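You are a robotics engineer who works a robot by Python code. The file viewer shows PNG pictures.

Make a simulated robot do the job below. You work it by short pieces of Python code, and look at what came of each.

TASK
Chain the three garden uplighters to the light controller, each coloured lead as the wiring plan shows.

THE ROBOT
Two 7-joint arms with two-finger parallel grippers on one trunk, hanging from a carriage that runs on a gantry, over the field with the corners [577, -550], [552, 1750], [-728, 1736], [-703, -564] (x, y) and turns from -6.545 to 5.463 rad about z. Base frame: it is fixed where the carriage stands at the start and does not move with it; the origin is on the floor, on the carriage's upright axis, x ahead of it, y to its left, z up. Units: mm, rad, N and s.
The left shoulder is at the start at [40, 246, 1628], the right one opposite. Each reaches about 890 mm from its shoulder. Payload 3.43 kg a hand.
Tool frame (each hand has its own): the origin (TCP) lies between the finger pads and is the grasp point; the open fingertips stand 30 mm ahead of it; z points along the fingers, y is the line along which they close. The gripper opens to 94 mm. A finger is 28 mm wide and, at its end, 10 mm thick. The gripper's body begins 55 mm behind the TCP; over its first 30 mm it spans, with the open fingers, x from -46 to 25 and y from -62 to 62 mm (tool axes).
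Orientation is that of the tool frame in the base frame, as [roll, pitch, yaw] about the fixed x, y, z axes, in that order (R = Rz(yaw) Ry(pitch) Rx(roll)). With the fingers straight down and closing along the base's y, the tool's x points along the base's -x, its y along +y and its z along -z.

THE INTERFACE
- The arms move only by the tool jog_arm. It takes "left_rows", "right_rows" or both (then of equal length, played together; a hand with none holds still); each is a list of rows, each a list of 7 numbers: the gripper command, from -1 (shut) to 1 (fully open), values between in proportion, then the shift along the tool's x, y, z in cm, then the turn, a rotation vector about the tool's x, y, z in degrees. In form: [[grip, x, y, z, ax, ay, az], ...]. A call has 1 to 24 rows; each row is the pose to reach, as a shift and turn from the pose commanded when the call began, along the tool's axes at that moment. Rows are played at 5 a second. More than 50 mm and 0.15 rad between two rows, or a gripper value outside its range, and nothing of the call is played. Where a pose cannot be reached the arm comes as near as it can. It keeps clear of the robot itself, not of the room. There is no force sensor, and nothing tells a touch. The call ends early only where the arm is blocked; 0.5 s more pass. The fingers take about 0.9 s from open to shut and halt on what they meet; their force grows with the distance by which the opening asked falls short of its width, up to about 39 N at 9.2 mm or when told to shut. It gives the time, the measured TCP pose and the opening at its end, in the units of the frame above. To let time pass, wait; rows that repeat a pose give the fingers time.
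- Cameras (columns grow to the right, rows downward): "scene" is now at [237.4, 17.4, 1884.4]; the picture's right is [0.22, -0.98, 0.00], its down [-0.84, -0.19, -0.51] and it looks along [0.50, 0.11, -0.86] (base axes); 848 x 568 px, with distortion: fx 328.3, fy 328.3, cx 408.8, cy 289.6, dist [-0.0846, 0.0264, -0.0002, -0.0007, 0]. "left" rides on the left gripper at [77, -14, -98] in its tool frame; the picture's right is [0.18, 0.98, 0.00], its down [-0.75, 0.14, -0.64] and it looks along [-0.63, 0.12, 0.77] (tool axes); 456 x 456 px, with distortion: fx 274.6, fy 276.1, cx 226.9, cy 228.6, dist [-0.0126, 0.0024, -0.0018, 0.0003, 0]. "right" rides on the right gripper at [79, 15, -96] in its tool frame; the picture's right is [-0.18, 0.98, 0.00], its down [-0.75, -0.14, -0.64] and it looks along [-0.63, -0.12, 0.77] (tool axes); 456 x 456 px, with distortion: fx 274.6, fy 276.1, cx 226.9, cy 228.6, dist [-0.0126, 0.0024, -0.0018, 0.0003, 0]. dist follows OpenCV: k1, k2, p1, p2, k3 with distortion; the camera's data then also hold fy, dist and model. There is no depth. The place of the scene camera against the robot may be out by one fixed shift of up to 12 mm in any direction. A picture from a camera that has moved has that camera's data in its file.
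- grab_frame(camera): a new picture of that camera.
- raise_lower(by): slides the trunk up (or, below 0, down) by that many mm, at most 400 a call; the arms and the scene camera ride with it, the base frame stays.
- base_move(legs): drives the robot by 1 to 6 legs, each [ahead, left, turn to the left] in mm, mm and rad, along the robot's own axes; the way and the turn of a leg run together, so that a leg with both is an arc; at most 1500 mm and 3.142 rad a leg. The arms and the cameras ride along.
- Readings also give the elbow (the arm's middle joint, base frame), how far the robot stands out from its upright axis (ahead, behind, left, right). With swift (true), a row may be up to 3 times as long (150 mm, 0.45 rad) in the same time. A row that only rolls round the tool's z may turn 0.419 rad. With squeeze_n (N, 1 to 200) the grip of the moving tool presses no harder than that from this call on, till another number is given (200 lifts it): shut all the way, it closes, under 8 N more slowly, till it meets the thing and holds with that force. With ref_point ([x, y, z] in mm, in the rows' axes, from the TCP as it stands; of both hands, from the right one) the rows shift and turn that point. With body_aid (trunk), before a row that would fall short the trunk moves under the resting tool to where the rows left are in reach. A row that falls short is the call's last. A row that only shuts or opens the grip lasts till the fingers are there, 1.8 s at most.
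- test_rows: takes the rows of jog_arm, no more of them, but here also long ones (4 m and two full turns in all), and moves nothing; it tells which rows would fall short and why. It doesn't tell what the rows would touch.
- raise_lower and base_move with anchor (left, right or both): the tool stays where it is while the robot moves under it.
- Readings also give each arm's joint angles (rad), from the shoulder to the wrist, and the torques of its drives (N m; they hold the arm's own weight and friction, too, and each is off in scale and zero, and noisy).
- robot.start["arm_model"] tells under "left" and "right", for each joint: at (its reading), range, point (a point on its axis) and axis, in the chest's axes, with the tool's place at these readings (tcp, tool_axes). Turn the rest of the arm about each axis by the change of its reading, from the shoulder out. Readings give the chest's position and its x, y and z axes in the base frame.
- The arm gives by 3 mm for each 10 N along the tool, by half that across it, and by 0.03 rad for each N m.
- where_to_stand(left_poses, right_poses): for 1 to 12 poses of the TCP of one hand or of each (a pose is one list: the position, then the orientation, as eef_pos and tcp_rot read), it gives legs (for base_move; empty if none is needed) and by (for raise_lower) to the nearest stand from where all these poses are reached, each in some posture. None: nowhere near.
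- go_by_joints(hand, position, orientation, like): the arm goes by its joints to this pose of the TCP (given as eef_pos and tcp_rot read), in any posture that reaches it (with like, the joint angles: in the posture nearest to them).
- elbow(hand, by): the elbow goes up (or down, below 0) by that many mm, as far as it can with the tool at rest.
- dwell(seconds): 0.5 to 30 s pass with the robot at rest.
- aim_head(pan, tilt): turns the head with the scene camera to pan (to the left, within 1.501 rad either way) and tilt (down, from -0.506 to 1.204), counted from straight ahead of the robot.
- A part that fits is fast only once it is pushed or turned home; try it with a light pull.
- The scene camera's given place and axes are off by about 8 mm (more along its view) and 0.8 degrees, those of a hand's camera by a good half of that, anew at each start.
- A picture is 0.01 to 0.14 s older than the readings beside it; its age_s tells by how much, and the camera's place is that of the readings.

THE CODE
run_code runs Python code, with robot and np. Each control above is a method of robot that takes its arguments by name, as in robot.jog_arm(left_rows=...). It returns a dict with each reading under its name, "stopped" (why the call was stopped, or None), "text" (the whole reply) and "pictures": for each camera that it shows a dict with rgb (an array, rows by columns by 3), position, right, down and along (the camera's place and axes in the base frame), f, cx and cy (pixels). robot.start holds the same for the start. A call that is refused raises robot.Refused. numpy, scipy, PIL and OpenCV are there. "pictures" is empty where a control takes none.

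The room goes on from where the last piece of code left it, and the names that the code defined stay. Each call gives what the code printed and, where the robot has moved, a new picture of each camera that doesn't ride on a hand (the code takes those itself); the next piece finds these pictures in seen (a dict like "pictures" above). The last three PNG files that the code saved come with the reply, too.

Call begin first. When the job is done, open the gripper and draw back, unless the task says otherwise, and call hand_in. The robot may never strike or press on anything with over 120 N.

Request:
begin()

```text
The code runs in /workdir/runs/start0.
time: 0.0
left_eef_pos: [560.7, 265.9, 1152.7]
left_tcp_rot: [-3.141, 0.0, 3.141]
left_grip_width: 94.2
left_joint angles: [0.394, 0.017, 0.012, 1.306, 0.087, -1.7, -0.103]
left_joint torques: [18.45, -0.05, 0.81, 8.28, -0.06, 0.01, 0.01]
left_elbow: [201.3, 252.0, 1327.1]
right_eef_pos: [516.6, -199.5, 1158.2]
right_tcp_rot: [-3.141, 0.0, -3.141]
right_grip_width: 93.8
right_joint angles: [0.264, -0.024, -0.098, 1.497, 0.014, -1.763, 0.087]
right_joint torques: [19.0, -2.17, 1.2, 10.96, -0.13, 0.06, 0.0]
right_elbow: [155.5, -235.6, 1309.2]
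trunk travel left (down, up): [-781.0, 0.0]
robot x, y, heading: [-1.8, -1.2, -0.003]
stands out: [607.0, 94.0, 327.0, 305.0]
chest position: [0.5, -0.8, 1628.7]
chest axes: [[1.0, 0.0, 0.0], [0.0, 1.0, 0.0], [0.0, 0.0, 1.0]]
head pan, tilt: [0.222, 1.03]
at 0 s; pictures: scene
```

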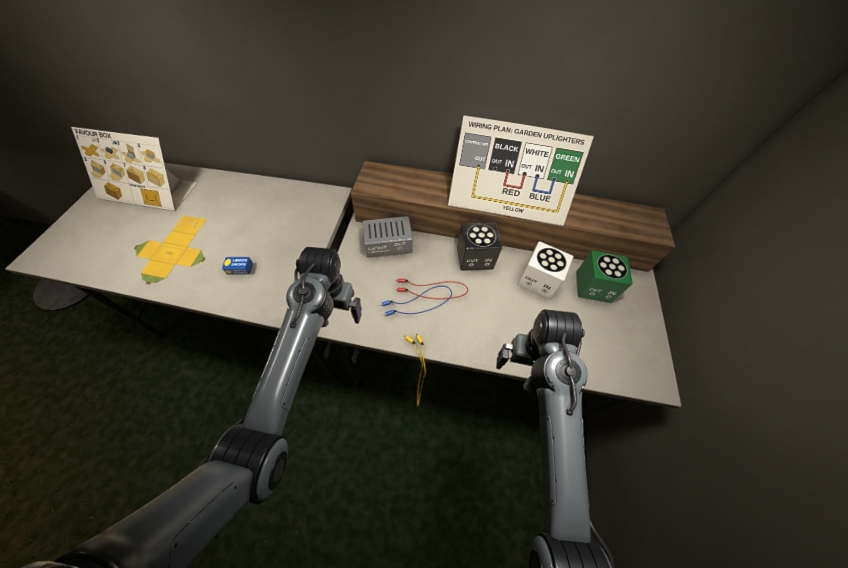

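```python
import cv2, json
from PIL import Image
print(robot.start.keys())
print(robot.start['arm_model'])
print(robot.start['text'])
p=robot.start['pictures']['scene']
print({k:v for k,v in p.items() if k!='rgb'})
im=Image.fromarray(p['rgb']).crop((340,100,700,420)).resize((1440,1280),Image.LANCZOS); im.save('a.png')
r=robot.grab_frame(camera='left'); Image.fromarray(r['pictures']['left']['rgb']).resize((912,912),Image.LANCZOS).save('b.png')
r=robot.grab_frame(camera='right'); Image.fromarray(r['pictures']['right']['rgb']).resize((912,912),Image.LANCZOS).save('c.png')
print(r['text'])
print({k:v for k,v in r['pictures']['right'].items() if k!='rgb'})
```

```text
dict_keys(['stopped', 'text', 'time', 'left_eef_pos', 'left_tcp_rot', 'left_grip_width', 'left_joint angles', 'left_joint torques', 'left_elbow', 'right_eef_pos', 'right_tcp_rot', 'right_grip_width', 'right_joint angles', 'right_joint torques', 'right_elbow', 'trunk travel left (down, up)', 'robot x, y, heading', 'stands out', 'chest position', 'chest axes', 'head pan, tilt', 'pictures', 'arm_model'])
{'left': {'at': [0.3941, 0.01693, 0.01152, 1.30551, 0.08727, -1.7003, -0.10385], 'range': [[-1.15192, 2.96706], [-0.40143, 2.56563], [-2.56563, 2.56563], [0.03491, 2.51327], [-1.46608, 1.46608], [-2.00713, 2.00713], [-3.00197, 3.00197]], 'point': [[40.0, 173.2, 0.0], [40.0, 246.2, 0.0], [79.0, 247.9, -93.8], [198.9, 252.3, -300.8], [483.6, 257.1, -295.3], [560.7, 265.2, -285.2], [560.7, 265.2, -340.2]], 'axis': [[0.0, -1.0, 0.0], [0.9233, 0.0, 0.384], [-0.3839, -0.017, 0.9232], [0.0172, -0.9998, -0.0113], [-0.1285, -0.0134, 0.9916], [0.1035, -0.9946, 0.0], [0.0, 0.0, 1.0]], 'slides': [False, False, False, False, False, False, False], 'tcp': [560.7, 265.2, -475.2], 'tool_axes': [[-1.0, 0.0001, 0.0], [0.0001, 1.0, 0.0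], [0.0, 0.0, -1.0]]}, 'right': {'at': [0.26337, -0.02391, -0.09844, 1.49784, 0.01414, -1.76226, 0.08727], 'range': [[-1.15192, 2.96706], [-0.40143, 2.56563], [-2.56563, 2.56563], [0.03491, 2.51327], [-1.46608, 1.46608], [-2.00713, 2.00713], [-3.00197, 3.00197]], 'point': [[40.0, -173.2, 0.0], [40.0, -246.2, 0.0], [66.5, -243.8, -98.1], [158.2, -235.0, -318.8], [440.6, -206.3, -295.7], [517.0, -199.6, -280.8], [517.0, -199.6, -335.8]], 'axis': [[0.0, -1.0, 0.0], [-0.9655, 0.0, -0.2604], [0.2603, 0.0238, -0.9652], [0.101, -0.9949, 0.0027], [0.1896, 0.0166, -0.9817], [0.0872, -0.9962, 0.0], [0.0, 0.0, -1.0]], 'slides': [False, False, False, False, False, False, False], 'tcp': [517.0, -199.6, -470.8], 'tool_axes': [[-1.0, 0.0001, 0.0], [0.0001, 1.0, 0.0], [0.0, 0.0, -1.0]]}}
time: 0.0
left_eef_pos: [560.7, 265.9, 1152.7]
left_tcp_rot: [-3.141, 0.0, 3.141]
left_grip_width: 94.2
left_joint angles: [0.394, 0.017, 0.012, 1.306, 0.087, -1.7, -0.103]
left_joint torques: [18.45, -0.05, 0.81, 8.28, -0.06, 0.01, 0.01]
left_elbow: [201.3, 252.0, 1327.1]
right_eef_pos: [516.6, -199.5, 1158.2]
right_tcp_rot: [-3.141, 0.0, -3.141]
right_grip_width: 93.8
right_joint angles: [0.264, -0.024, -0.098, 1.497, 0.014, -1.763, 0.087]
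right_joint torques: [19.0, -2.17, 1.2, 10.96, -0.13, 0.06, 0.0]
right_elbow: [155.5, -235.6, 1309.2]
trunk travel left (down, up): [-781.0, 0.0]
robot x, y, heading: [-1.8, -1.2, -0.003]
stands out: [607.0, 94.0, 327.0, 305.0]
chest position: [0.5, -0.8, 1628.7]
chest axes: [[1.0, 0.0, 0.0], [0.0, 1.0, 0.0], [0.0, 0.0, 1.0]]
head pan, tilt: [0.222, 1.03]
{'position': array([ 237.4,   17.4, 1884.4]), 'right': array([ 0.2198, -0.9756,  0.    ]), 'down': array([-0.8364, -0.1884, -0.5147]), 'along': array([ 0.5021,  0.1131, -0.8574]), 'f': 328.3, 'cx': 408.8, 'cy': 289.6, 'fy': 328.3, 'dist': array([-0.0846,  0.0264, -0.0002, -0.0007,  0.    ]), 'model': 'radial', 'age_s': 0.04}
taken
{'position': array([ 439.1, -184.4, 1253.8]), 'right': array([1.825e-01, 9.832e-01, 2.000e-04]), 'down': array([ 0.7532, -0.1398,  0.6428]), 'along': array([ 0.6321, -0.1171, -0.766 ]), 'f': 274.6, 'cx': 226.9, 'cy': 228.6, 'fy': 276.1, 'dist': array([-0.0126,  0.0024, -0.0018,  0.0003,  0.    ]), 'model': 'radial', 'age_s': 0.047}
at 0 s; pictures: a.png, b.png, c.png
```

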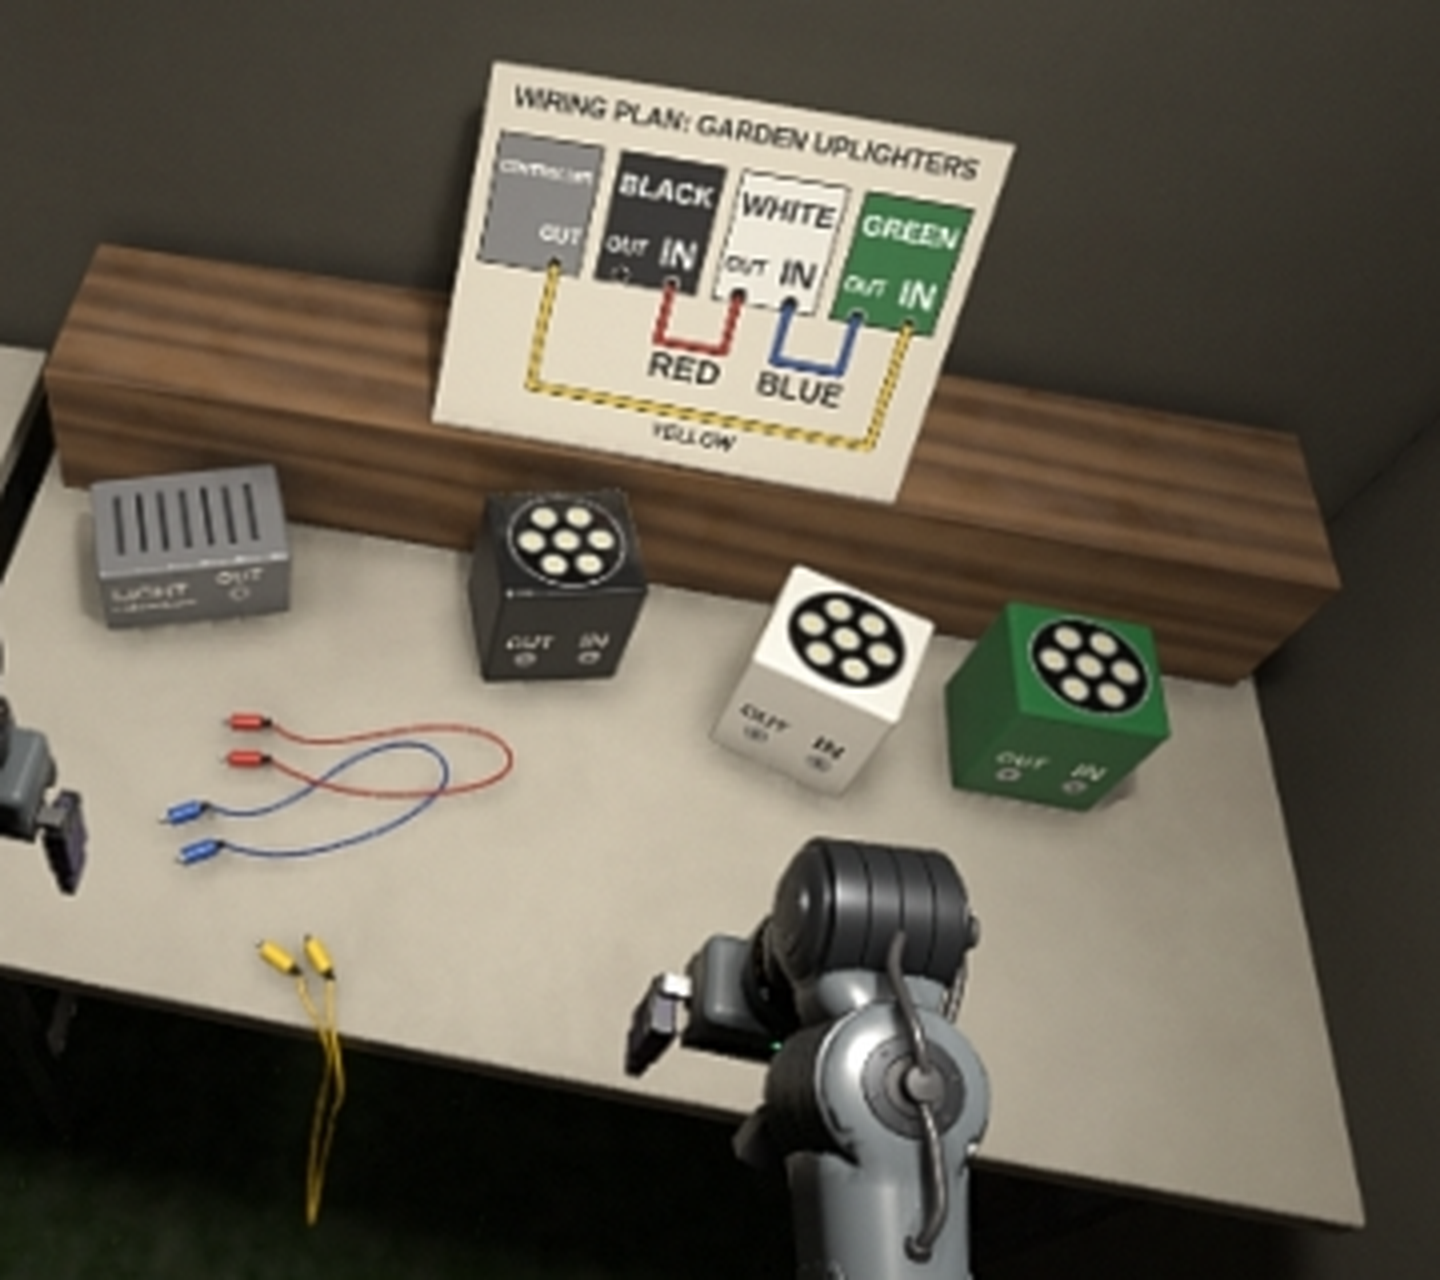

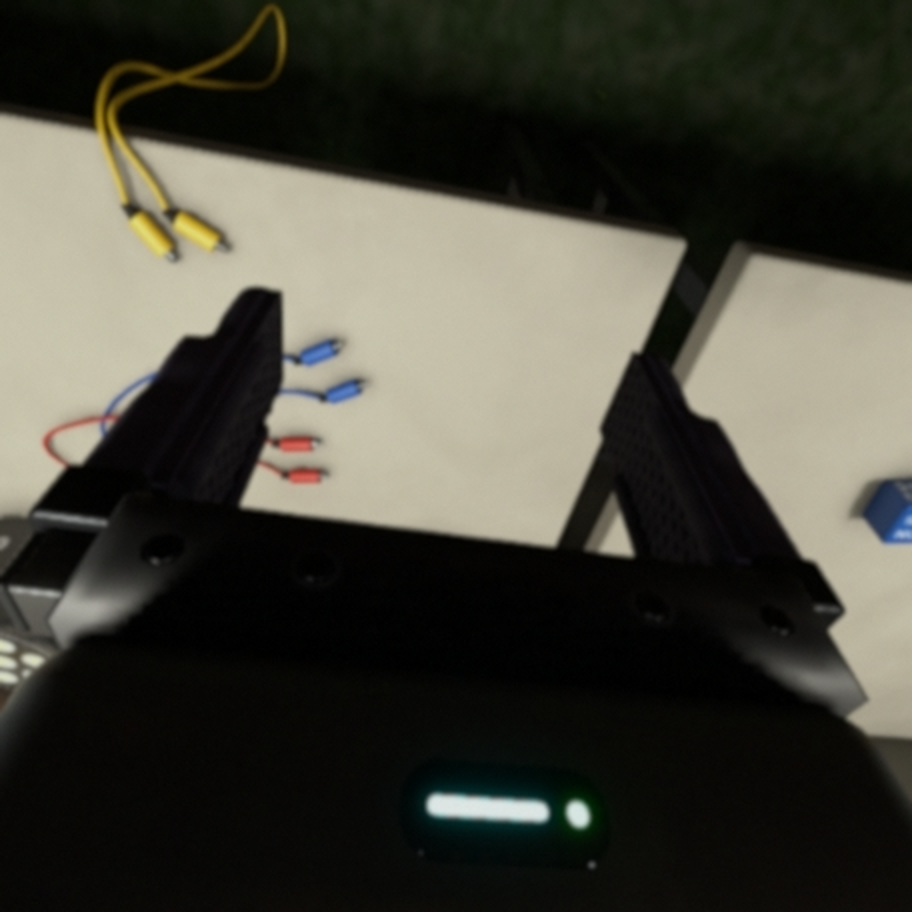

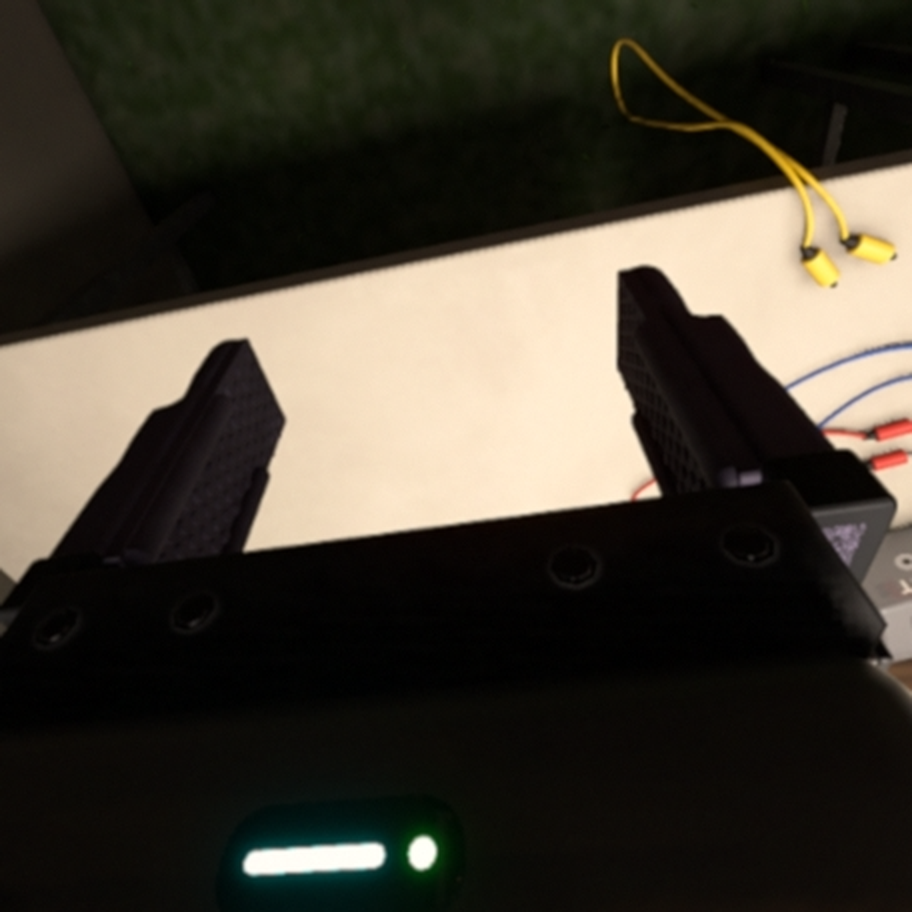

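```python
from scipy.spatial.transform import Rotation as Rot
from PIL import ImageDraw
import time
np.set_printoptions(precision=3,suppress=True,linewidth=160)
def K_of(p): return np.array([[p['f'],0,p['cx']],[0,p.get('fy',p['f']),p['cy']],[0,0,1.]])
def Rc(p): return np.array([p['right'],p['down'],p['along']]).T
def ray(p,uv):
    n=cv2.undistortPointsIter(np.array([[uv]],float),K_of(p),np.array(p['dist'],float),None,None,(3,50,1e-9))[0,0]
    d=Rc(p)@np.array([n[0],n[1],1.]); return np.array(p['position'],float),d/np.linalg.norm(d)
def proj(p,X):
    X=np.atleast_2d(np.array(X,float)); c=(X-p['position'])@Rc(p)
    uv,_=cv2.projectPoints(c,np.zeros(3),np.zeros(3),K_of(p),np.array(p['dist'],float)); return uv[:,0,:].squeeze()
def tri(obs):
    A=np.zeros((3,3));b=np.zeros(3);rs=[]
    for p,uv in obs:
        o,d=ray(p,uv);M=np.eye(3)-np.outer(d,d);A+=M;b+=M@o;rs.append((o,M))
    X=np.linalg.solve(A,b); return X,[round(float(np.linalg.norm(M@(X-o))),1) for o,M in rs]
def onz(p,uv,z):
    o,d=ray(p,uv); return o+d*(z-o[2])/d[2]
def grab(c): return robot.grab_frame(camera=c)['pictures'][c]
S0=robot.start['pictures']['scene']; L0=grab('left'); R0=grab('right')
def s(u,v): return (340+(u+.5)/4-.5,100+(v+.5)/4-.5)
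def h(u,v): return ((u+.5)/2-.5,(v+.5)/2-.5)
for n,a,b,c in [('y1',s(278,957),h(198,231),h(872,249)),('y2',s(318,956),h(151,233),h(821,267))]:
    print(n,tri([(S0,a),(L0,b),(R0,c)]),tri([(L0,b),(R0,c)]))
print(tri([(S0,s(245,759)),(L0,h(297,443)),(R0,h(893,430))]))
print(tri([(S0,s(247,722)),(L0,h(304,476)),(R0,h(888,460))]))
```

```text
y1 (array([644.078, 100.502, 846.962]), [14.1, 6.5, 9.2]) (array([638.975,  94.485, 845.428]), [2.8, 2.8])
y2 (array([652.037,  67.085, 846.487]), [14.9, 6.8, 9.8]) (array([646.814,  60.681, 844.602]), [2.9, 2.9])
(array([831.184, 172.465, 842.235]), [14.1, 9.5, 7.0])
(array([871.472, 179.911, 842.086]), [14.0, 9.7, 7.5])
at 0 s; pictures: none, as the robot has not moved
```

```python
Z=838
pts={'ctl_bl':(108,628),'ctl_br':(290,610),'blk_bl':(486,681),'blk_br':(614,677),'wh_bl':(712,742),'wh_br':(838,797),'gr_bl':(953,790),'gr_br':(1087,811),'tab_fr':(1362,1222),'tab_f0':(0,962),'shelf_l':(65,487),'shelf_r':(1245,685),
'y1':(278,957),'y2':(318,956),'r1':(245,759),'r2':(247,722),'b1':(186,812),'b2':(198,851),'redloop':(512,760)}
for k,v in pts.items(): print(k,onz(S0,s(*v),Z))
def ht(top,bot):
    B=onz(S0,s(*bot),Z);o,d=ray(S0,s(*top)); t=np.dot((B-o)[:2],d[:2])/np.dot(d[:2],d[:2]); return (o+t*d)[2]-Z
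print(ht((100,572),(108,628)),ht((500,585),(486,681)),ht((757,665),(712,742)),ht((1008,712),(953,790)),ht((1340,585),(1245,685)))
def toolR(az,tilt):
    # az: heading of the fingers' lean (rad); tilt: lean from straight down (deg); camera behind
    return (Rot.from_euler('z',az)*Rot.from_euler('y',-np.radians(tilt))*Rot.from_euler('xyz',[np.pi,0,np.pi])).as_matrix()
def eul(R): return list(Rot.from_matrix(R).as_euler('xyz'))
print(toolR(0,30))
for hand in ['left','right']:
  for pos,az in [([1000,200,890],0.4),([950,-100,890],0.2),([900,-350,890],-0.2),([900,-520,890],0),([830,170,870],1.57),([645,80,870],0.6)]:
    r=robot.where_to_stand(**{hand+'_poses':[pos+eul(toolR(az,28))]})
    print(hand,pos,r['text'])
```

```text
ctl_bl [962.171 352.032 838.   ]
ctl_br [1023.466  180.833  838.   ]
blk_bl [981.444 -22.456 838.   ]
blk_br [1013.956 -143.907  838.   ]
wh_bl [ 959.972 -242.161  838.   ]
wh_br [ 925.494 -361.835  838.   ]
gr_bl [ 957.381 -470.463  838.   ]
gr_br [ 962.483 -597.505  838.   ]
tab_fr [ 618.977 -792.587  838.   ]
tab_f0 [601.557 341.9   838.   ]
shelf_l [1132.231  450.774  838.   ]
shelf_r [1150.005 -776.303  838.   ]
y1 [658.884 111.185 838.   ]
y2 [667.27   78.034 838.   ]
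r1 [844.654 184.399 838.   ]
r2 [884.792 192.022 838.   ]
b1 [778.24  223.658 838.   ]
b2 [742.197 203.125 838.   ]
redloop [898.276 -58.586 838.   ]
86.8141724560943 145.3984094270445 128.8237858184475 125.07192465478158 152.73941831975014
[[-0.866  0.     0.5  ]
 [ 0.     1.     0.   ]
 [-0.5    0.    -0.866]]
left [1000, 200, 890] legs: [[525.0, 75.0, 0.0]]
by: -200.0
left [950, -100, 890] legs: [[225.0, -75.0, 0.0], [0.0, 0.0, -0.524]]
by: -400.0
left [900, -350, 890] legs: [[225.0, -225.0, 0.0], [0.0, 0.0, -0.524]]
by: -400.0
left [900, -520, 890] legs: [[525.0, -450.0, 0.0]]
by: -200.0
left [830, 170, 870] legs: [[225.0, -150.0, 0.0], [0.0, 0.0, -0.262]]
by: -400.0
left [645, 80, 870] legs: [[75.0, -75.0, 0.0]]
by: -300.0
right [1000, 200, 890] legs: [[525.0, 225.0, 0.0]]
by: -200.0
right [950, -100, 890] legs: [[225.0, 75.0, 0.0], [0.0, 0.0, 0.262]]
by: -400.0
right [900, -350, 890] legs: [[225.0, 0.0, 0.0]]
by: -500.0
right [900, -520, 890] legs: [[225.0, -150.0, 0.0]]
by: -500.0
right [830, 170, 870] legs: [[225.0, 150.0, 0.0], [0.0, 0.0, 0.262]]
by: -400.0
right [645, 80, 870] legs: [[150.0, 0.0, 0.0]]
by: -300.0
at 0 s; pictures: scene
```

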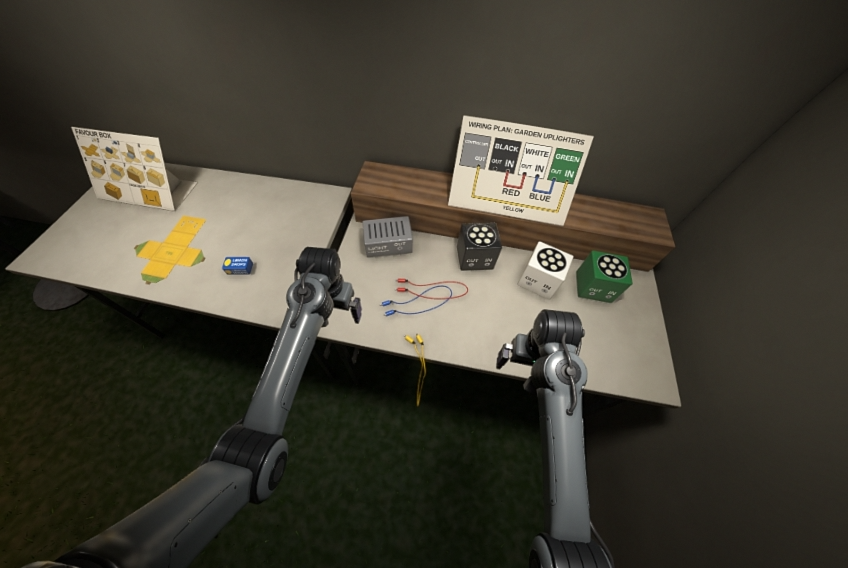

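```python
from scipy.optimize import least_squares
AM=robot.start['arm_model']
ST={'r':robot.start}
GR={'left':1.0,'right':1.0}
def upd(r):
    if 'left_eef_pos' in r: ST['r']=r
    if r.get('stopped'): print('STOPPED:',r['stopped'])
    return r
def pose(hand):
    r=ST['r']; return np.array(r[hand+'_eef_pos'],float),Rot.from_euler('xyz',r[hand+'_tcp_rot']).as_matrix()
def fk(hand,q):
    m=AM[hand];R=np.eye(3);t=np.zeros(3);P=[]
    for i in range(7):
        a=np.array(m['axis'][i]);a=a/np.linalg.norm(a);p=np.array(m['point'][i])
        P.append(R@p+t)
        Ri=Rot.from_rotvec(a*(q[i]-m['at'][i])).as_matrix(); t=t+R@(p-Ri@p); R=R@Ri
    return R@np.array(m['tcp'])+t,R@np.array(m['tool_axes']).T,P
def ik(hand,pos,R,chest,head=0,q0=None):
    Rh=Rot.from_euler('z',head).as_matrix(); pl=Rh.T@(np.array(pos)-np.array(chest)); Rl=Rh.T@R
    rg=np.array(AM[hand]['range']); mid=rg.mean(1); hw=(rg[:,1]-rg[:,0])/2
    if q0 is None: q0=np.array(AM[hand]['at'])
    def f(q):
        p,Rr,_=fk(hand,q); return np.r_[(p-pl),300*Rot.from_matrix(Rr@Rl.T).as_rotvec(),2*((q-mid)/hw)**3]
    o=least_squares(f,np.clip(q0,rg[:,0]+.01,rg[:,1]-.01),bounds=(rg[:,0],rg[:,1]))
    return o.x,np.linalg.norm(o.fun[:6]),np.min(np.minimum(o.x-rg[:,0],rg[:,1]-o.x)),Rh@fk(hand,o.x)[2][3]+chest
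def mkrows(hand,way,step=40,astep=0.12,n=None,base=None):
    p0,R0_=pose(hand) if base is None else base
    rows=[];pp,RR=p0,R0_
    for (p,R) in way:
        p=np.array(p,float); R=RR if R is None else R
        rv=Rot.from_matrix(RR.T@R).as_rotvec()
        k=n or max(1,int(np.ceil(max(np.linalg.norm(p-pp)/step,np.linalg.norm(rv)/astep))))
        for i in range(1,k+1):
            rows.append((pp+(p-pp)*i/k, RR@Rot.from_rotvec(rv*i/k).as_matrix()))
        pp,RR=p,R
    return rows
def rel(hand,ps,base,g=None):
    p0,R0_=base; g=GR[hand] if g is None else g
    return [[float(g)]+[float(x) for x in R0_.T@(p-p0)/10]+[float(x) for x in np.degrees(Rot.from_matrix(R0_.T@R).as_rotvec())] for p,R in ps]
def path(hand,way,step=40,astep=0.12,**kw):
    ps=mkrows(hand,way,step,astep); base=pose(hand)
    while ps:
        ch,ps=ps[:20],ps[20:]
        r=upd(robot.jog_arm(**{hand+'_rows':rel(hand,ch,base)},**kw)); base=ch[-1]
        p,R=pose(hand); e=np.linalg.norm(p-base[0]); ea=np.linalg.norm(Rot.from_matrix(R.T@base[1]).as_rotvec())
        if r.get('stopped') or e>8 or ea>0.06:
            print('SHORT',hand,p,base[0],ea); print(r['text'][:600]); return False
    return True
def move(hand,p,R=None,**kw): return path(hand,[(p,R)],**kw)
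def test(hand,way):
    ps=[(np.array(p,float),R) for p,R in way]
    return robot.test_rows(**{hand+'_rows':rel(hand,ps,pose(hand))})['text']
def grip(hand,g,**kw):
    GR[hand]=g; r=upd(robot.jog_arm(**{hand+'_rows':[[g,0,0,0,0,0,0]]*2},**kw)); return r[hand+'_grip_width']
def state():
    r=ST['r']
    for k in ['time','robot x, y, heading','chest position','stands out']: print(k,r[k],end='; ')
    print()
    for hd in ['left','right']: print(hd,r[hd+'_eef_pos'],r[hd+'_tcp_rot'],r[hd+'_grip_width'],'q',r[hd+'_joint angles'],'elb',r[hd+'_elbow'])
def save(p,name,box=None,sc=2):
    im=Image.fromarray(p['rgb'])
    if box: im=im.crop(box)
    im.resize((int(im.width*sc),int(im.height*sc)),Image.BICUBIC).save(name)
r=upd(robot.aim_head(pan=-0.6,tilt=1.0)); print(r['text'][-300:]); S1=grab('scene'); save(S1,'a.png',sc=1.5)
r=upd(robot.aim_head(pan=0,tilt=1.2)); S2=grab('scene'); save(S2,'b.png',sc=1.5)
print(S2['position'],S1['position'])
for ch in [(300,0,1300),(400,0,1300),(400,0,1400),(500,0,1400),(300,0,1400)]:
    for pos,az in [([950,-100,890],0.2),([900,-350,890],-0.2),([830,170,870],1.57),([645,80,870],0.6)]:
        q,e,m,el=ik('right',pos,toolR(az,28),np.array(ch)); print(ch,pos,q,round(e,1),round(m,2),el)
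```

```text
-0.03]
right_elbow: [155.5, -235.6, 1309.2]
trunk travel left (down, up): [-781.0, 0.0]
robot x, y, heading: [-1.8, -1.2, -0.003]
stands out: [607.0, 94.0, 327.0, 305.0]
chest position: [0.5, -0.8, 1628.7]
chest axes: [[1.0, 0.0, 0.0], [0.0, 1.0, 0.0], [0.0, 0.0, 1.0]]
head pan, tilt: [-0.602, 1.0]
[ 224.2    0.1 1872.3] [ 227.4  -46.3 1886.8]
(300, 0, 1300) [950, -100, 890] [ 0.695  0.207 -0.581  1.219 -0.868 -1.079  1.193] 0.0 0.6 [ 574.645 -299.086 1059.43 ]
(300, 0, 1300) [900, -350, 890] [ 0.325  0.28   0.09   1.513 -0.793 -1.293  0.903] 0.0 0.67 [ 473.373 -342.545 1002.242]
(300, 0, 1300) [830, 170, 870] [ 1.228 -0.156 -1.653  0.788 -0.922  0.081  0.903] 0.0 0.24 [ 649.661 -162.725 1186.563]
(300, 0, 1300) [645, 80, 870] [ 0.206  0.197 -0.984  1.932 -0.521 -1.408  0.968] 0.0 0.58 [ 425.844 -286.987  973.357]
(400, 0, 1300) [950, -100, 890] [ 0.295  0.125 -0.328  1.671 -0.781 -1.365  0.942] 0.0 0.53 [ 566.531 -278.332  985.855]
(400, 0, 1300) [900, -350, 890] [ 0.047  0.063  0.34   1.883 -0.777 -1.419  0.665] 0.0 0.46 [ 485.341 -278.028  964.349]
(400, 0, 1300) [830, 170, 870] [ 1.14   0.025 -1.608  1.306 -0.93  -0.213  1.108] 0.0 0.43 [ 747.871 -223.616 1157.061]
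(400, 0, 1300) [645, 80, 870] [ 0.329  0.318 -1.365  2.092 -0.439 -1.493  1.272] 0.0 0.42 [ 553.014 -323.173  988.504]
(400, 0, 1400) [950, -100, 890] [ 0.499  0.393 -0.864  1.44  -0.609 -0.981  1.27 ] 0.0 0.79 [ 611.895 -354.051 1126.964]
(400, 0, 1400) [900, -350, 890] [ 0.076  0.666 -0.311  1.647 -0.645 -0.953  1.306] 0.0 0.82 [ 490.272 -447.845 1130.664]
(400, 0, 1400) [830, 170, 870] [ 0.857 -0.053 -1.432  0.988 -0.863 -0.321  0.688] 0.0 0.35 [ 697.174 -197.248 1182.762]
(400, 0, 1400) [645, 80, 870] [ 0.053  0.255 -1.395  1.811  0.649 -1.144  0.168] 0.0 0.66 [ 463.297 -302.059 1065.241]
(500, 0, 1400) [950, -100, 890] [ 0.285  0.519 -0.886  1.769 -0.487 -1.111  1.262] 0.0 0.74 [ 644.856 -393.337 1111.756]
(500, 0, 1400) [900, -350, 890] [-0.074  1.011 -0.555  1.932 -0.482 -0.888  1.607] 0.0 0.58 [ 552.243 -524.593 1204.867]
(500, 0, 1400) [830, 170, 870] [ 0.677  0.063 -1.407  1.35  -0.853 -0.584  0.758] 0.0 0.46 [ 756.868 -236.815 1138.07 ]
(500, 0, 1400) [645, 80, 870] [-0.369  0.147 -1.295  1.84   1.014 -0.858 -0.402] 0.0 0.45 [ 425.482 -266.148 1080.289]
(300, 0, 1400) [950, -100, 890] [ 0.771  0.24  -0.953  0.967 -0.614 -0.763  1.23 ] 0.0 0.64 [ 586.403 -302.075 1172.203]
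(300, 0, 1400) [900, -350, 890] [ 0.387  0.537 -0.4    1.275 -0.618 -0.906  1.167] 0.0 0.85 [ 478.924 -408.95  1135.535]
(300, 0, 1400) [830, 170, 870] [ 0.77  -0.401 -0.246  0.322 -0.536 -0.872 -0.66 ] 0.2 0.0 [ 576.785 -106.803 1199.423]
(300, 0, 1400) [645, 80, 870] [ 0.327  0.275 -1.271  1.691 -0.174 -1.139  0.907] 0.0 0.68 [ 455.891 -309.564 1086.501]
at 3 s; pictures: scene, a.png, b.png
```

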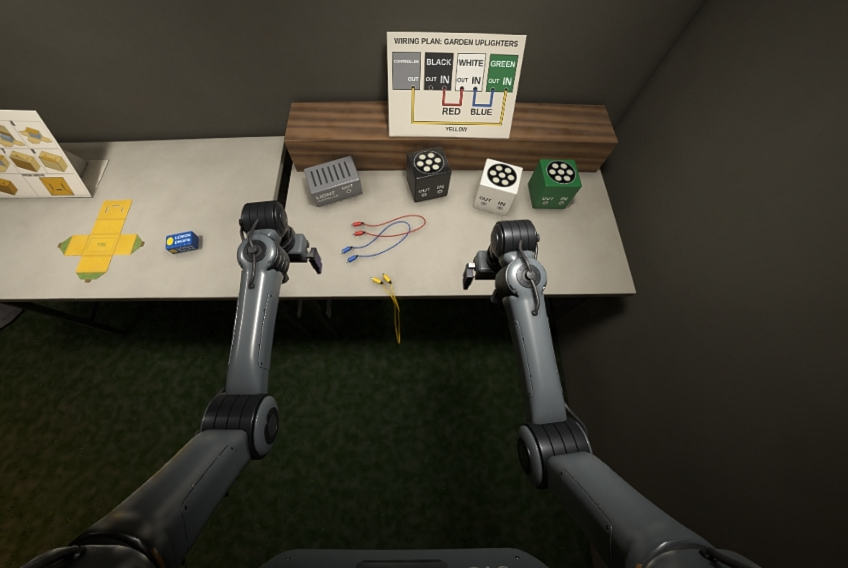

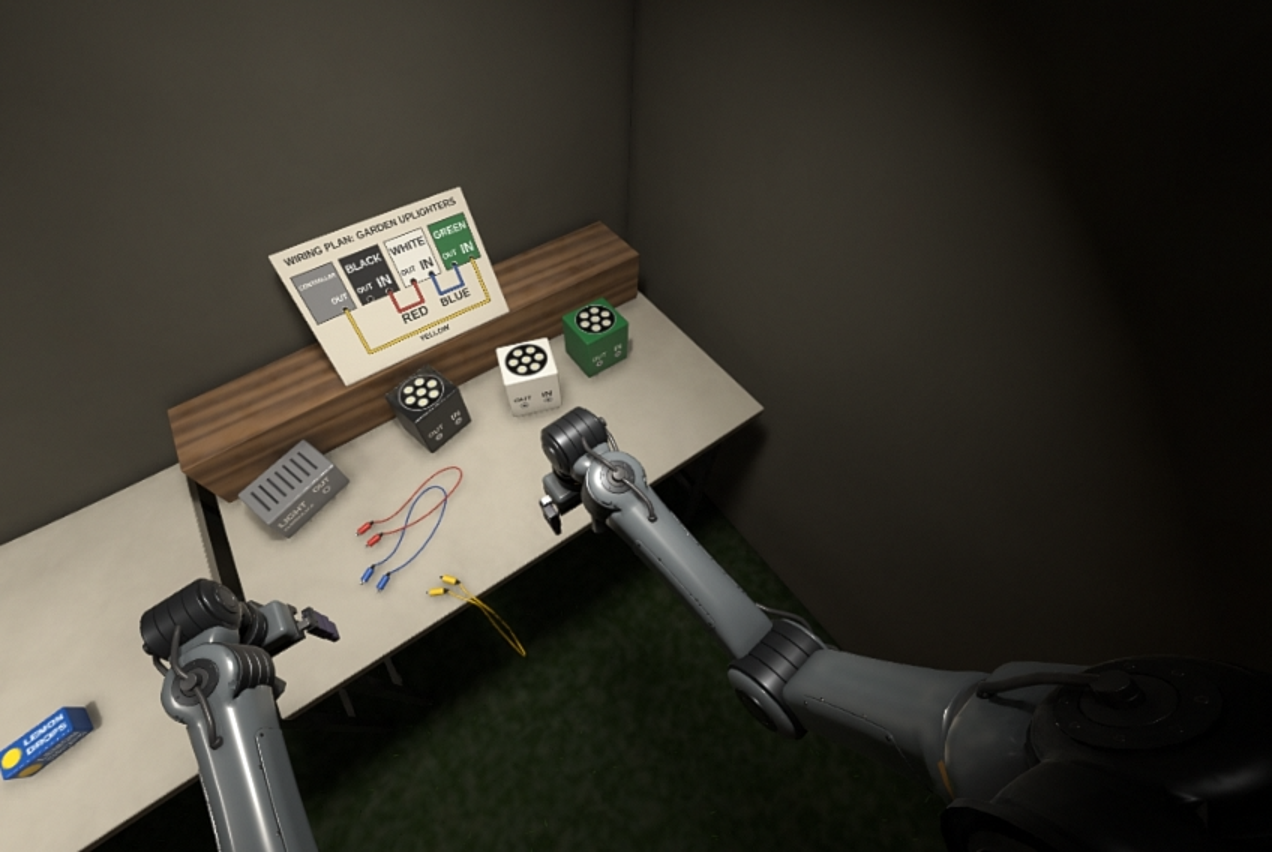

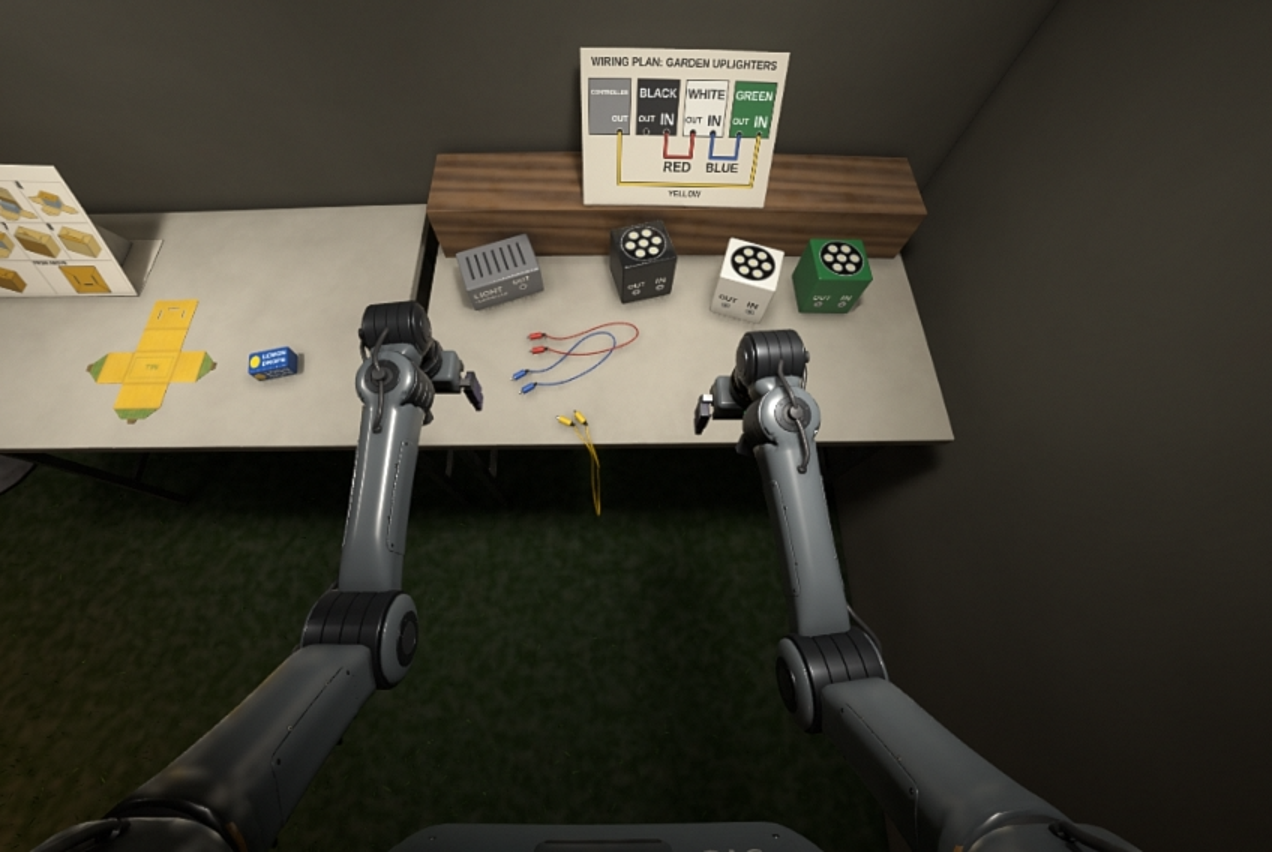

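```python
print(onz(S1,(740/1.5,535/1.5),0),onz(S1,(835/1.5,640/1.5),0))
print(test('left',[([500,265,1200],toolR(0,28))]))
print(test('right',[([500,-200,1200],toolR(0,28))]))
move('left',[500,265,1260],toolR(0,28)); move('right',[500,-220,1260],toolR(0,28))
r=upd(robot.base_move(legs=[[330,0,0]])); r=upd(robot.raise_lower(by=-200)); state()
r=upd(robot.aim_head(pan=0,tilt=1.0))
L1=grab('left');R1=grab('right');save(L1,'a.png');save(R1,'b.png')
```

```text
[ 533.625 -880.743    0.   ] [  21.82  -895.445    0.   ]
every row is in reach
every row is in reach
STOPPED: stopped in leg 1: the robot was blocked (the scanner: something stands in the base's way); the commanded pose is now the measured one
time 15.3; robot x, y, heading [273.0, -1.3, 0.007]; chest position [274.1, 0.2, 1427.9]; stands out [527.0, 94.0, 326.0, 314.0]; 
left [773.8, 266.7, 1060.4] [3.14, 0.487, -3.136] 94.2 q [0.019, -0.017, 0.037, 2.03, 0.101, -1.562, -0.141] elb [350.3, 242.4, 1088.1]
right [775.7, -217.3, 1061.2] [3.14, 0.49, -3.138] 93.8 q [0.021, 0.052, -0.105, 2.032, 0.023, -1.56, 0.094] elb [353.5, -258.7, 1088.6]
at 16 s; pictures: scene, a.png, b.png
```

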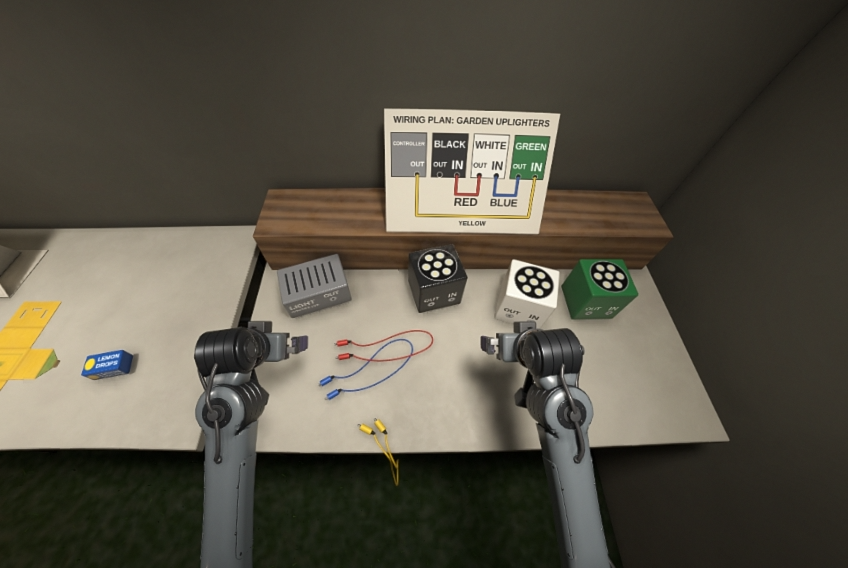

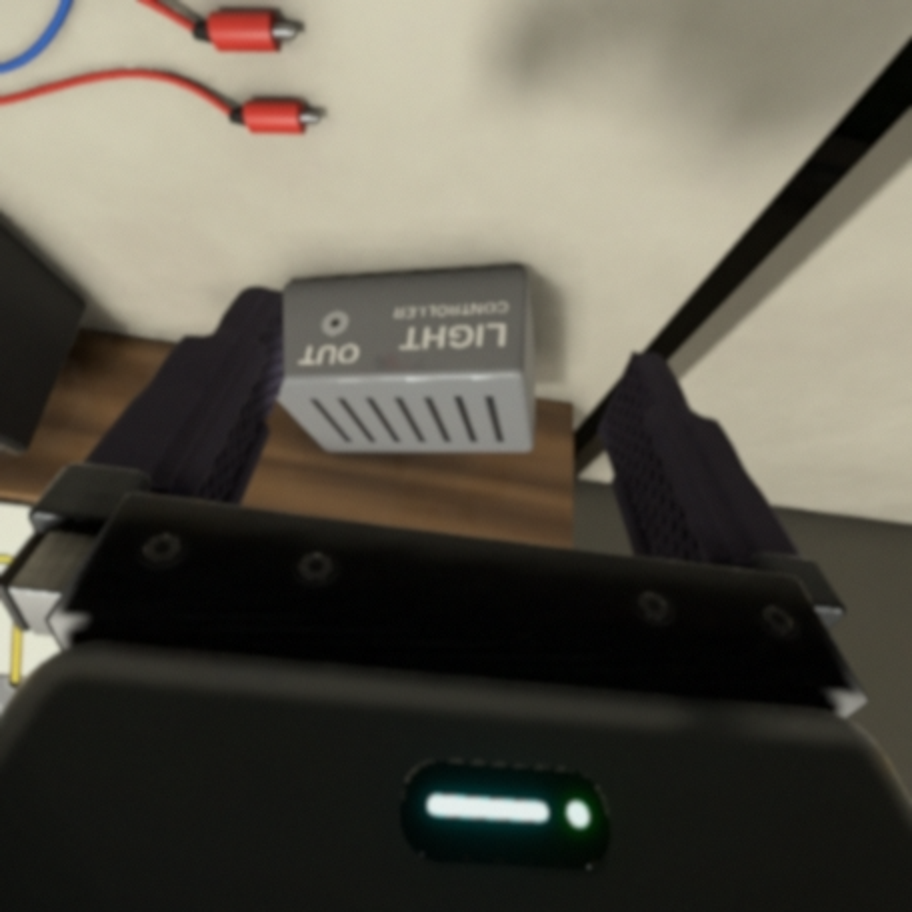

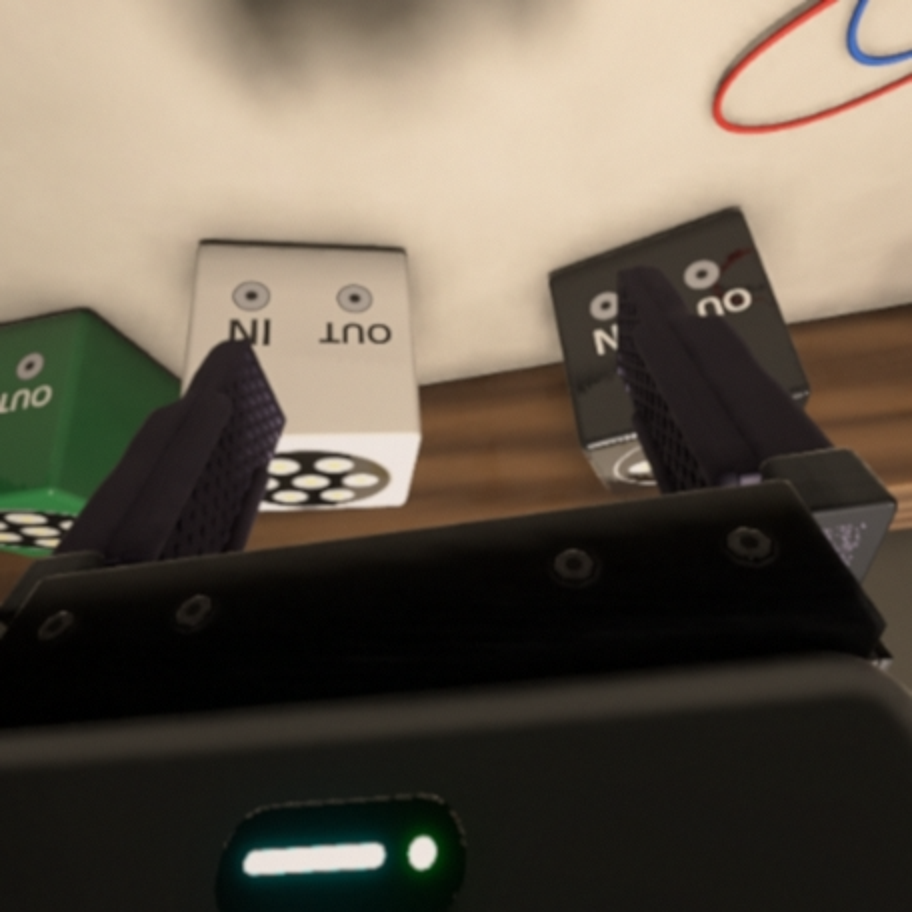

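```python
r=upd(robot.aim_head(pan=0,tilt=-0.5)); save(grab('scene'),'a.png',sc=1)
r=upd(robot.aim_head(pan=0,tilt=1.2)); save(grab('scene'),'b.png',sc=1)
print(r['text'])
```

```text
time: 20.6
left_eef_pos: [773.7, 267.4, 1058.8]
left_tcp_rot: [3.138, 0.487, -3.136]
left_grip_width: 94.2
left_joint angles: [0.017, -0.017, 0.037, 2.028, 0.101, -1.559, -0.141]
left_joint torques: [11.39, -0.39, 0.09, 8.12, -0.23, 0.55, 0.08]
left_elbow: [350.3, 242.4, 1088.1]
right_eef_pos: [774.6, -217.1, 1058.0]
right_tcp_rot: [3.14, 0.49, -3.138]
right_grip_width: 93.8
right_joint angles: [0.019, 0.052, -0.105, 2.03, 0.023, -1.559, 0.096]
right_joint torques: [13.46, -0.49, 0.58, 11.21, -0.11, 0.49, -0.06]
right_elbow: [350.0, -260.4, 1088.4]
trunk travel left (down, up): [-581.0, 200.0]
robot x, y, heading: [273.0, -1.3, 0.007]
stands out: [527.0, 94.0, 326.0, 314.0]
chest position: [274.1, 0.2, 1427.9]
chest axes: [[1.0, 0.0049, 0.0], [-0.0049, 1.0, 0.0], [0.0, 0.0, 1.0]]
head pan, tilt: [0.002, 1.201]
at 21 s; pictures: scene, a.png, b.png
```

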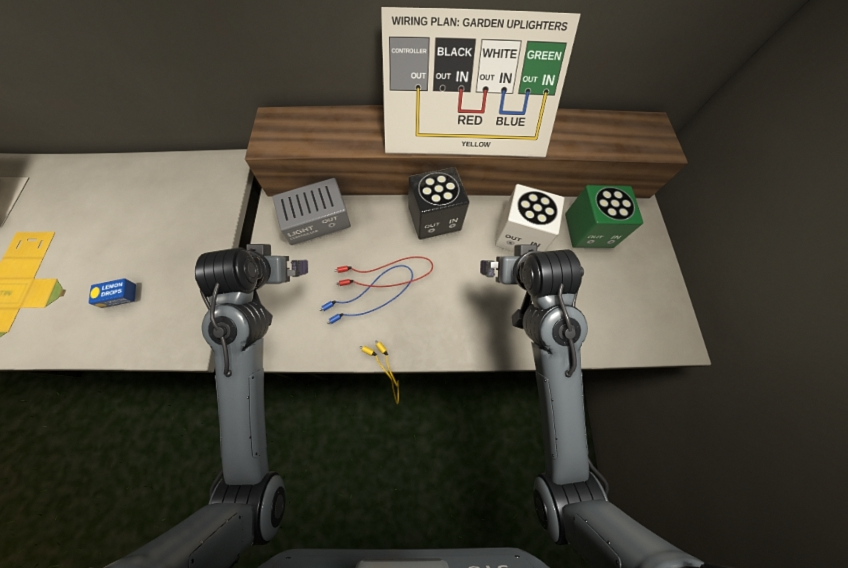

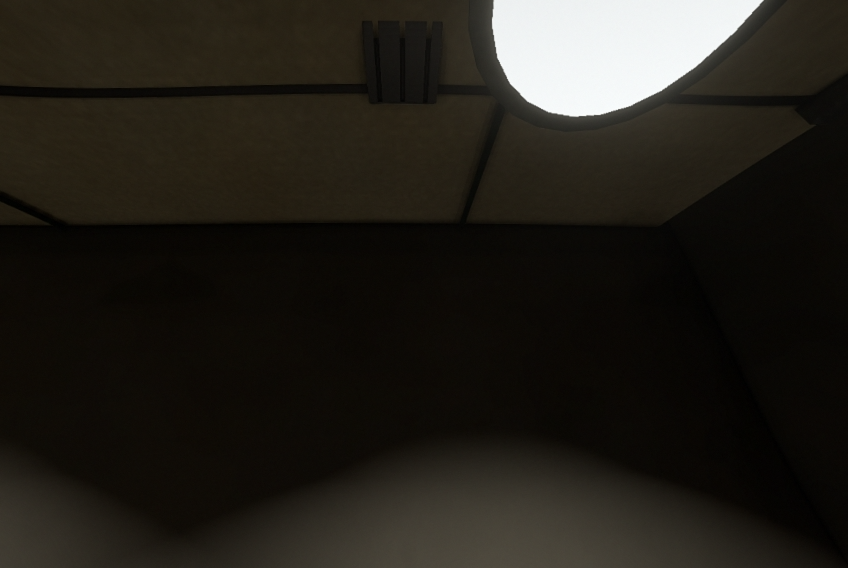

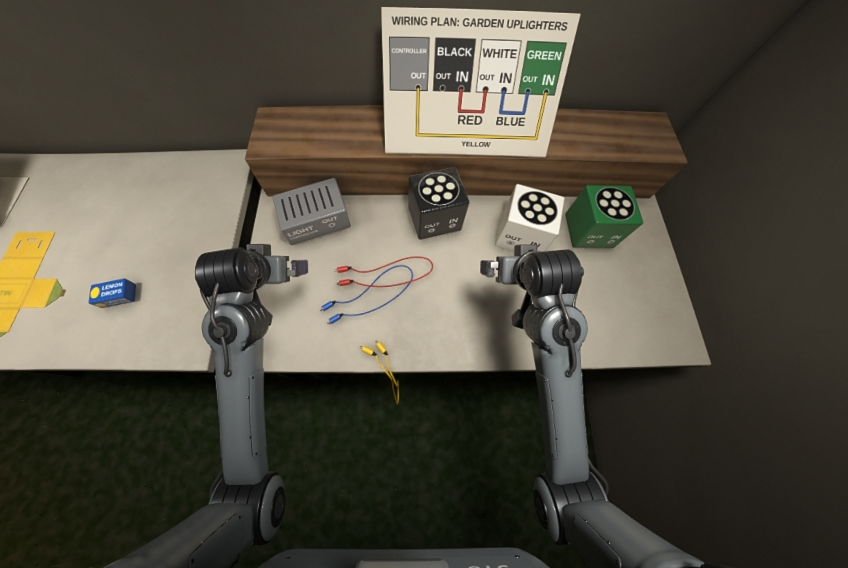

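```python
r=upd(robot.raise_lower(by=-90,anchor='both')); upd(robot.dwell(seconds=1)); state()
CAM={}
for hd in ['left','right']:
    p=grab(hd); t,R=pose(hd); CAM[hd]=(R.T@(p['position']-t),R.T@Rc(p)); print(CAM[hd])
def shot(hd):
    p=grab(hd); p=dict(p); p['cam']=hd; p['tool']={h_:pose(h_) for h_ in ['left','right']}; return p
def viewpose(hd,T,az,tilt,dist,roll=0,uv=(228,130)):
    R=toolR(az,tilt); ct,cR=CAM[hd]
    d=cR@np.array([(uv[0]-227)/275,(uv[1]-228.6)/276,1]); d/=np.linalg.norm(d)
    R=R@Rot.from_rotvec(d*roll).as_matrix()
    return np.array(T)-R@(ct+d*dist),R
VR=[]
T=np.array([945,-280,890])
views=[(0,28,260,0),(-0.5,20,260,0),(0.6,15,280,0),(0.3,35,250,0.4),(-0.2,35,250,-0.4),(0,0,300,0),(0.9,0,320,0),(-0.7,0,320,0)]
ch=np.array(ST['r']['chest position'])
for v in views:
    p,R=viewpose('right',T,*v); q,e,m,el=ik('right',p,R,ch); print(v,p,round(e,1),round(m,2),el)
```

```text
time 23.3; robot x, y, heading [273.0, -1.3, 0.007]; chest position [273.9, 0.3, 1365.1]; stands out [527.0, 94.0, 327.0, 310.0]; 
left [773.7, 267.4, 1058.8] [3.14, 0.487, -3.136] 94.2 q [0.106, 0.01, 0.024, 2.119, 0.094, -1.742, -0.112] elb [378.3, 251.0, 1031.6]
right [774.5, -217.1, 1057.8] [3.14, 0.487, -3.138] 93.8 q [0.108, 0.042, -0.099, 2.121, 0.019, -1.74, 0.089] elb [384.6, -254.8, 1029.6]
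(array([ 78.475, -15.205, -96.687]), array([[ 0.182, -0.754, -0.631],
       [ 0.983,  0.14 ,  0.116],
       [ 0.001, -0.641,  0.767]]))
(array([ 77.39 ,  14.865, -97.535]), array([[-0.182, -0.754, -0.631],
       [ 0.983, -0.14 , -0.116],
       [-0.001, -0.642,  0.767]]))
(0, 28, 260, 0) [ 866.182 -279.531 1013.821] 0.0 0.39 [ 447.302 -241.335 1052.189]
(-0.5, 20, 260, 0) [ 891.852 -250.43  1023.585] 0.0 0.28 [ 502.233 -290.475 1085.326]
(0.6, 15, 280, 0) [ 894.218 -312.744 1044.728] 0.0 0.15 [ 529.569 -257.961 1102.285]
(0.3, 35, 250, 0.4) [ 863.974 -320.543  993.011] 0.0 0.09 [ 507.089 -166.143 1096.684]
(-0.2, 35, 250, -0.4) [ 865.425 -247.761  996.999] 0.0 0.54 [ 459.355 -365.616 1081.832]
(0, 0, 300, 0) [ 919.869 -277.171 1073.848] 0.0 0.02 [ 577.031 -266.462 1150.463]
(0.9, 0, 320, 0) [ 921.99  -302.548 1092.607] 0.1 0.0 [ 582.768 -273.022 1158.448]
(-0.7, 0, 320, 0) [ 923.133 -256.341 1092.607] 1.0 0.0 [ 583.193 -250.678 1157.281]
at 23 s; pictures: scene
```

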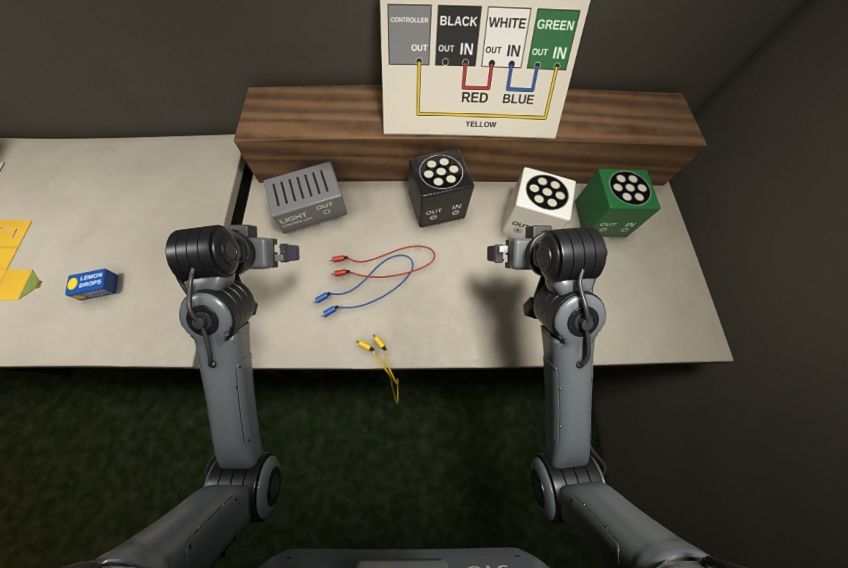

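```python
def montage(ps,name,cols=4,box=(0,0,456,300),sc=1):
    w,h_=int((box[2]-box[0])*sc),int((box[3]-box[1])*sc)
    M=Image.new('RGB',(w*cols,h_*((len(ps)+cols-1)//cols)))
    for i,p in enumerate(ps):
        im=Image.fromarray(p['rgb']).crop(box).resize((w,h_),Image.BICUBIC); ImageDraw.Draw(im).text((3,3),str(i),fill=(255,0,0)); M.paste(im,((i%cols)*w,(i//cols)*h_))
    M.save(name)
views=[(0,28,330,0),(0,28,260,0),(-0.5,20,270,0),(-0.7,12,300,-0.2),(0,10,290,0),(0.6,15,280,0),(0.9,20,320,-0.2),(0.3,35,260,0.35),(0.2,42,300,0),(-0.2,35,260,-0.4),(-0.3,45,330,0.1),(0,30,350,0.3)]
for v in views:
    p,R=viewpose('right',T,*v)
    if not move('right',p,R): break
    upd(robot.dwell(seconds=0.5)); S=shot('right'); VR.append(S); t,Rr=pose('right')
    print(v,t-p,Rr.T@(S['position']-t),Rot.from_matrix(CAM['right'][1].T@Rr.T@Rc(S)).as_rotvec()*1000,ST['r']['right_elbow'])
montage(VR,'a.png')
```

```text
(0, 28, 330, 0) [0.763 0.602 1.039] [ 77.539  15.051 -97.177] [-1.09  -1.277  0.059] [419.4, -236.2, 1040.7]
(0, 28, 260, 0) [-1.182  0.631 -0.121] [ 78.573  16.223 -95.25 ] [ 1.295 -3.042 -0.39 ] [439.7, -241.6, 1046.6]
(-0.5, 20, 270, 0) [ 2.199 -1.565 -0.33 ] [ 79.269  16.156 -96.568] [-1.208 -2.622 -0.577] [502.9, -292.2, 1084.8]
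(-0.7, 12, 300, -0.2) [-1.207  2.078  0.38 ] [ 78.044  14.211 -96.944] [-0.343 -3.209  0.73 ] [555.5, -275.6, 1126.3]
SHORT right [ 896.6 -269.5 1058.9] [ 893.32  -277.761 1058.047] 0.10627880676467541
time: 31.4
left_eef_pos: [772.9, 267.7, 1058.3]
left_tcp_rot: [3.14, 0.487, -3.136]
left_grip_width: 94.2
left_joint angles: [0.11, 0.01, 0.024, 2.122, 0.094, -1.747, -0.112]
left_joint torques: [12.56, 0.26, 0.69, 7.87, -0.13, 0.46, 0.09]
left_elbow: [380.5, 251.3, 1030.6]
right_eef_pos: [896.6, -269.5, 1058.9]
right_tcp_rot: [-3.118, 0.171, 3.042]
right_grip_width: 93.8
right_joint angles: [0.639, -0.052, 0.225, 1.426, -0.567, -1.922, 0.464]
right_joint torques: [26.33, 0.08, -1.21, 10.35, -0.09, 0.14, -0.06]
right_elbow: [541.7, -233.3, 1107.2]
right hand out of reach, approached as far as
at 31 s; pictures: scene, a.png
```

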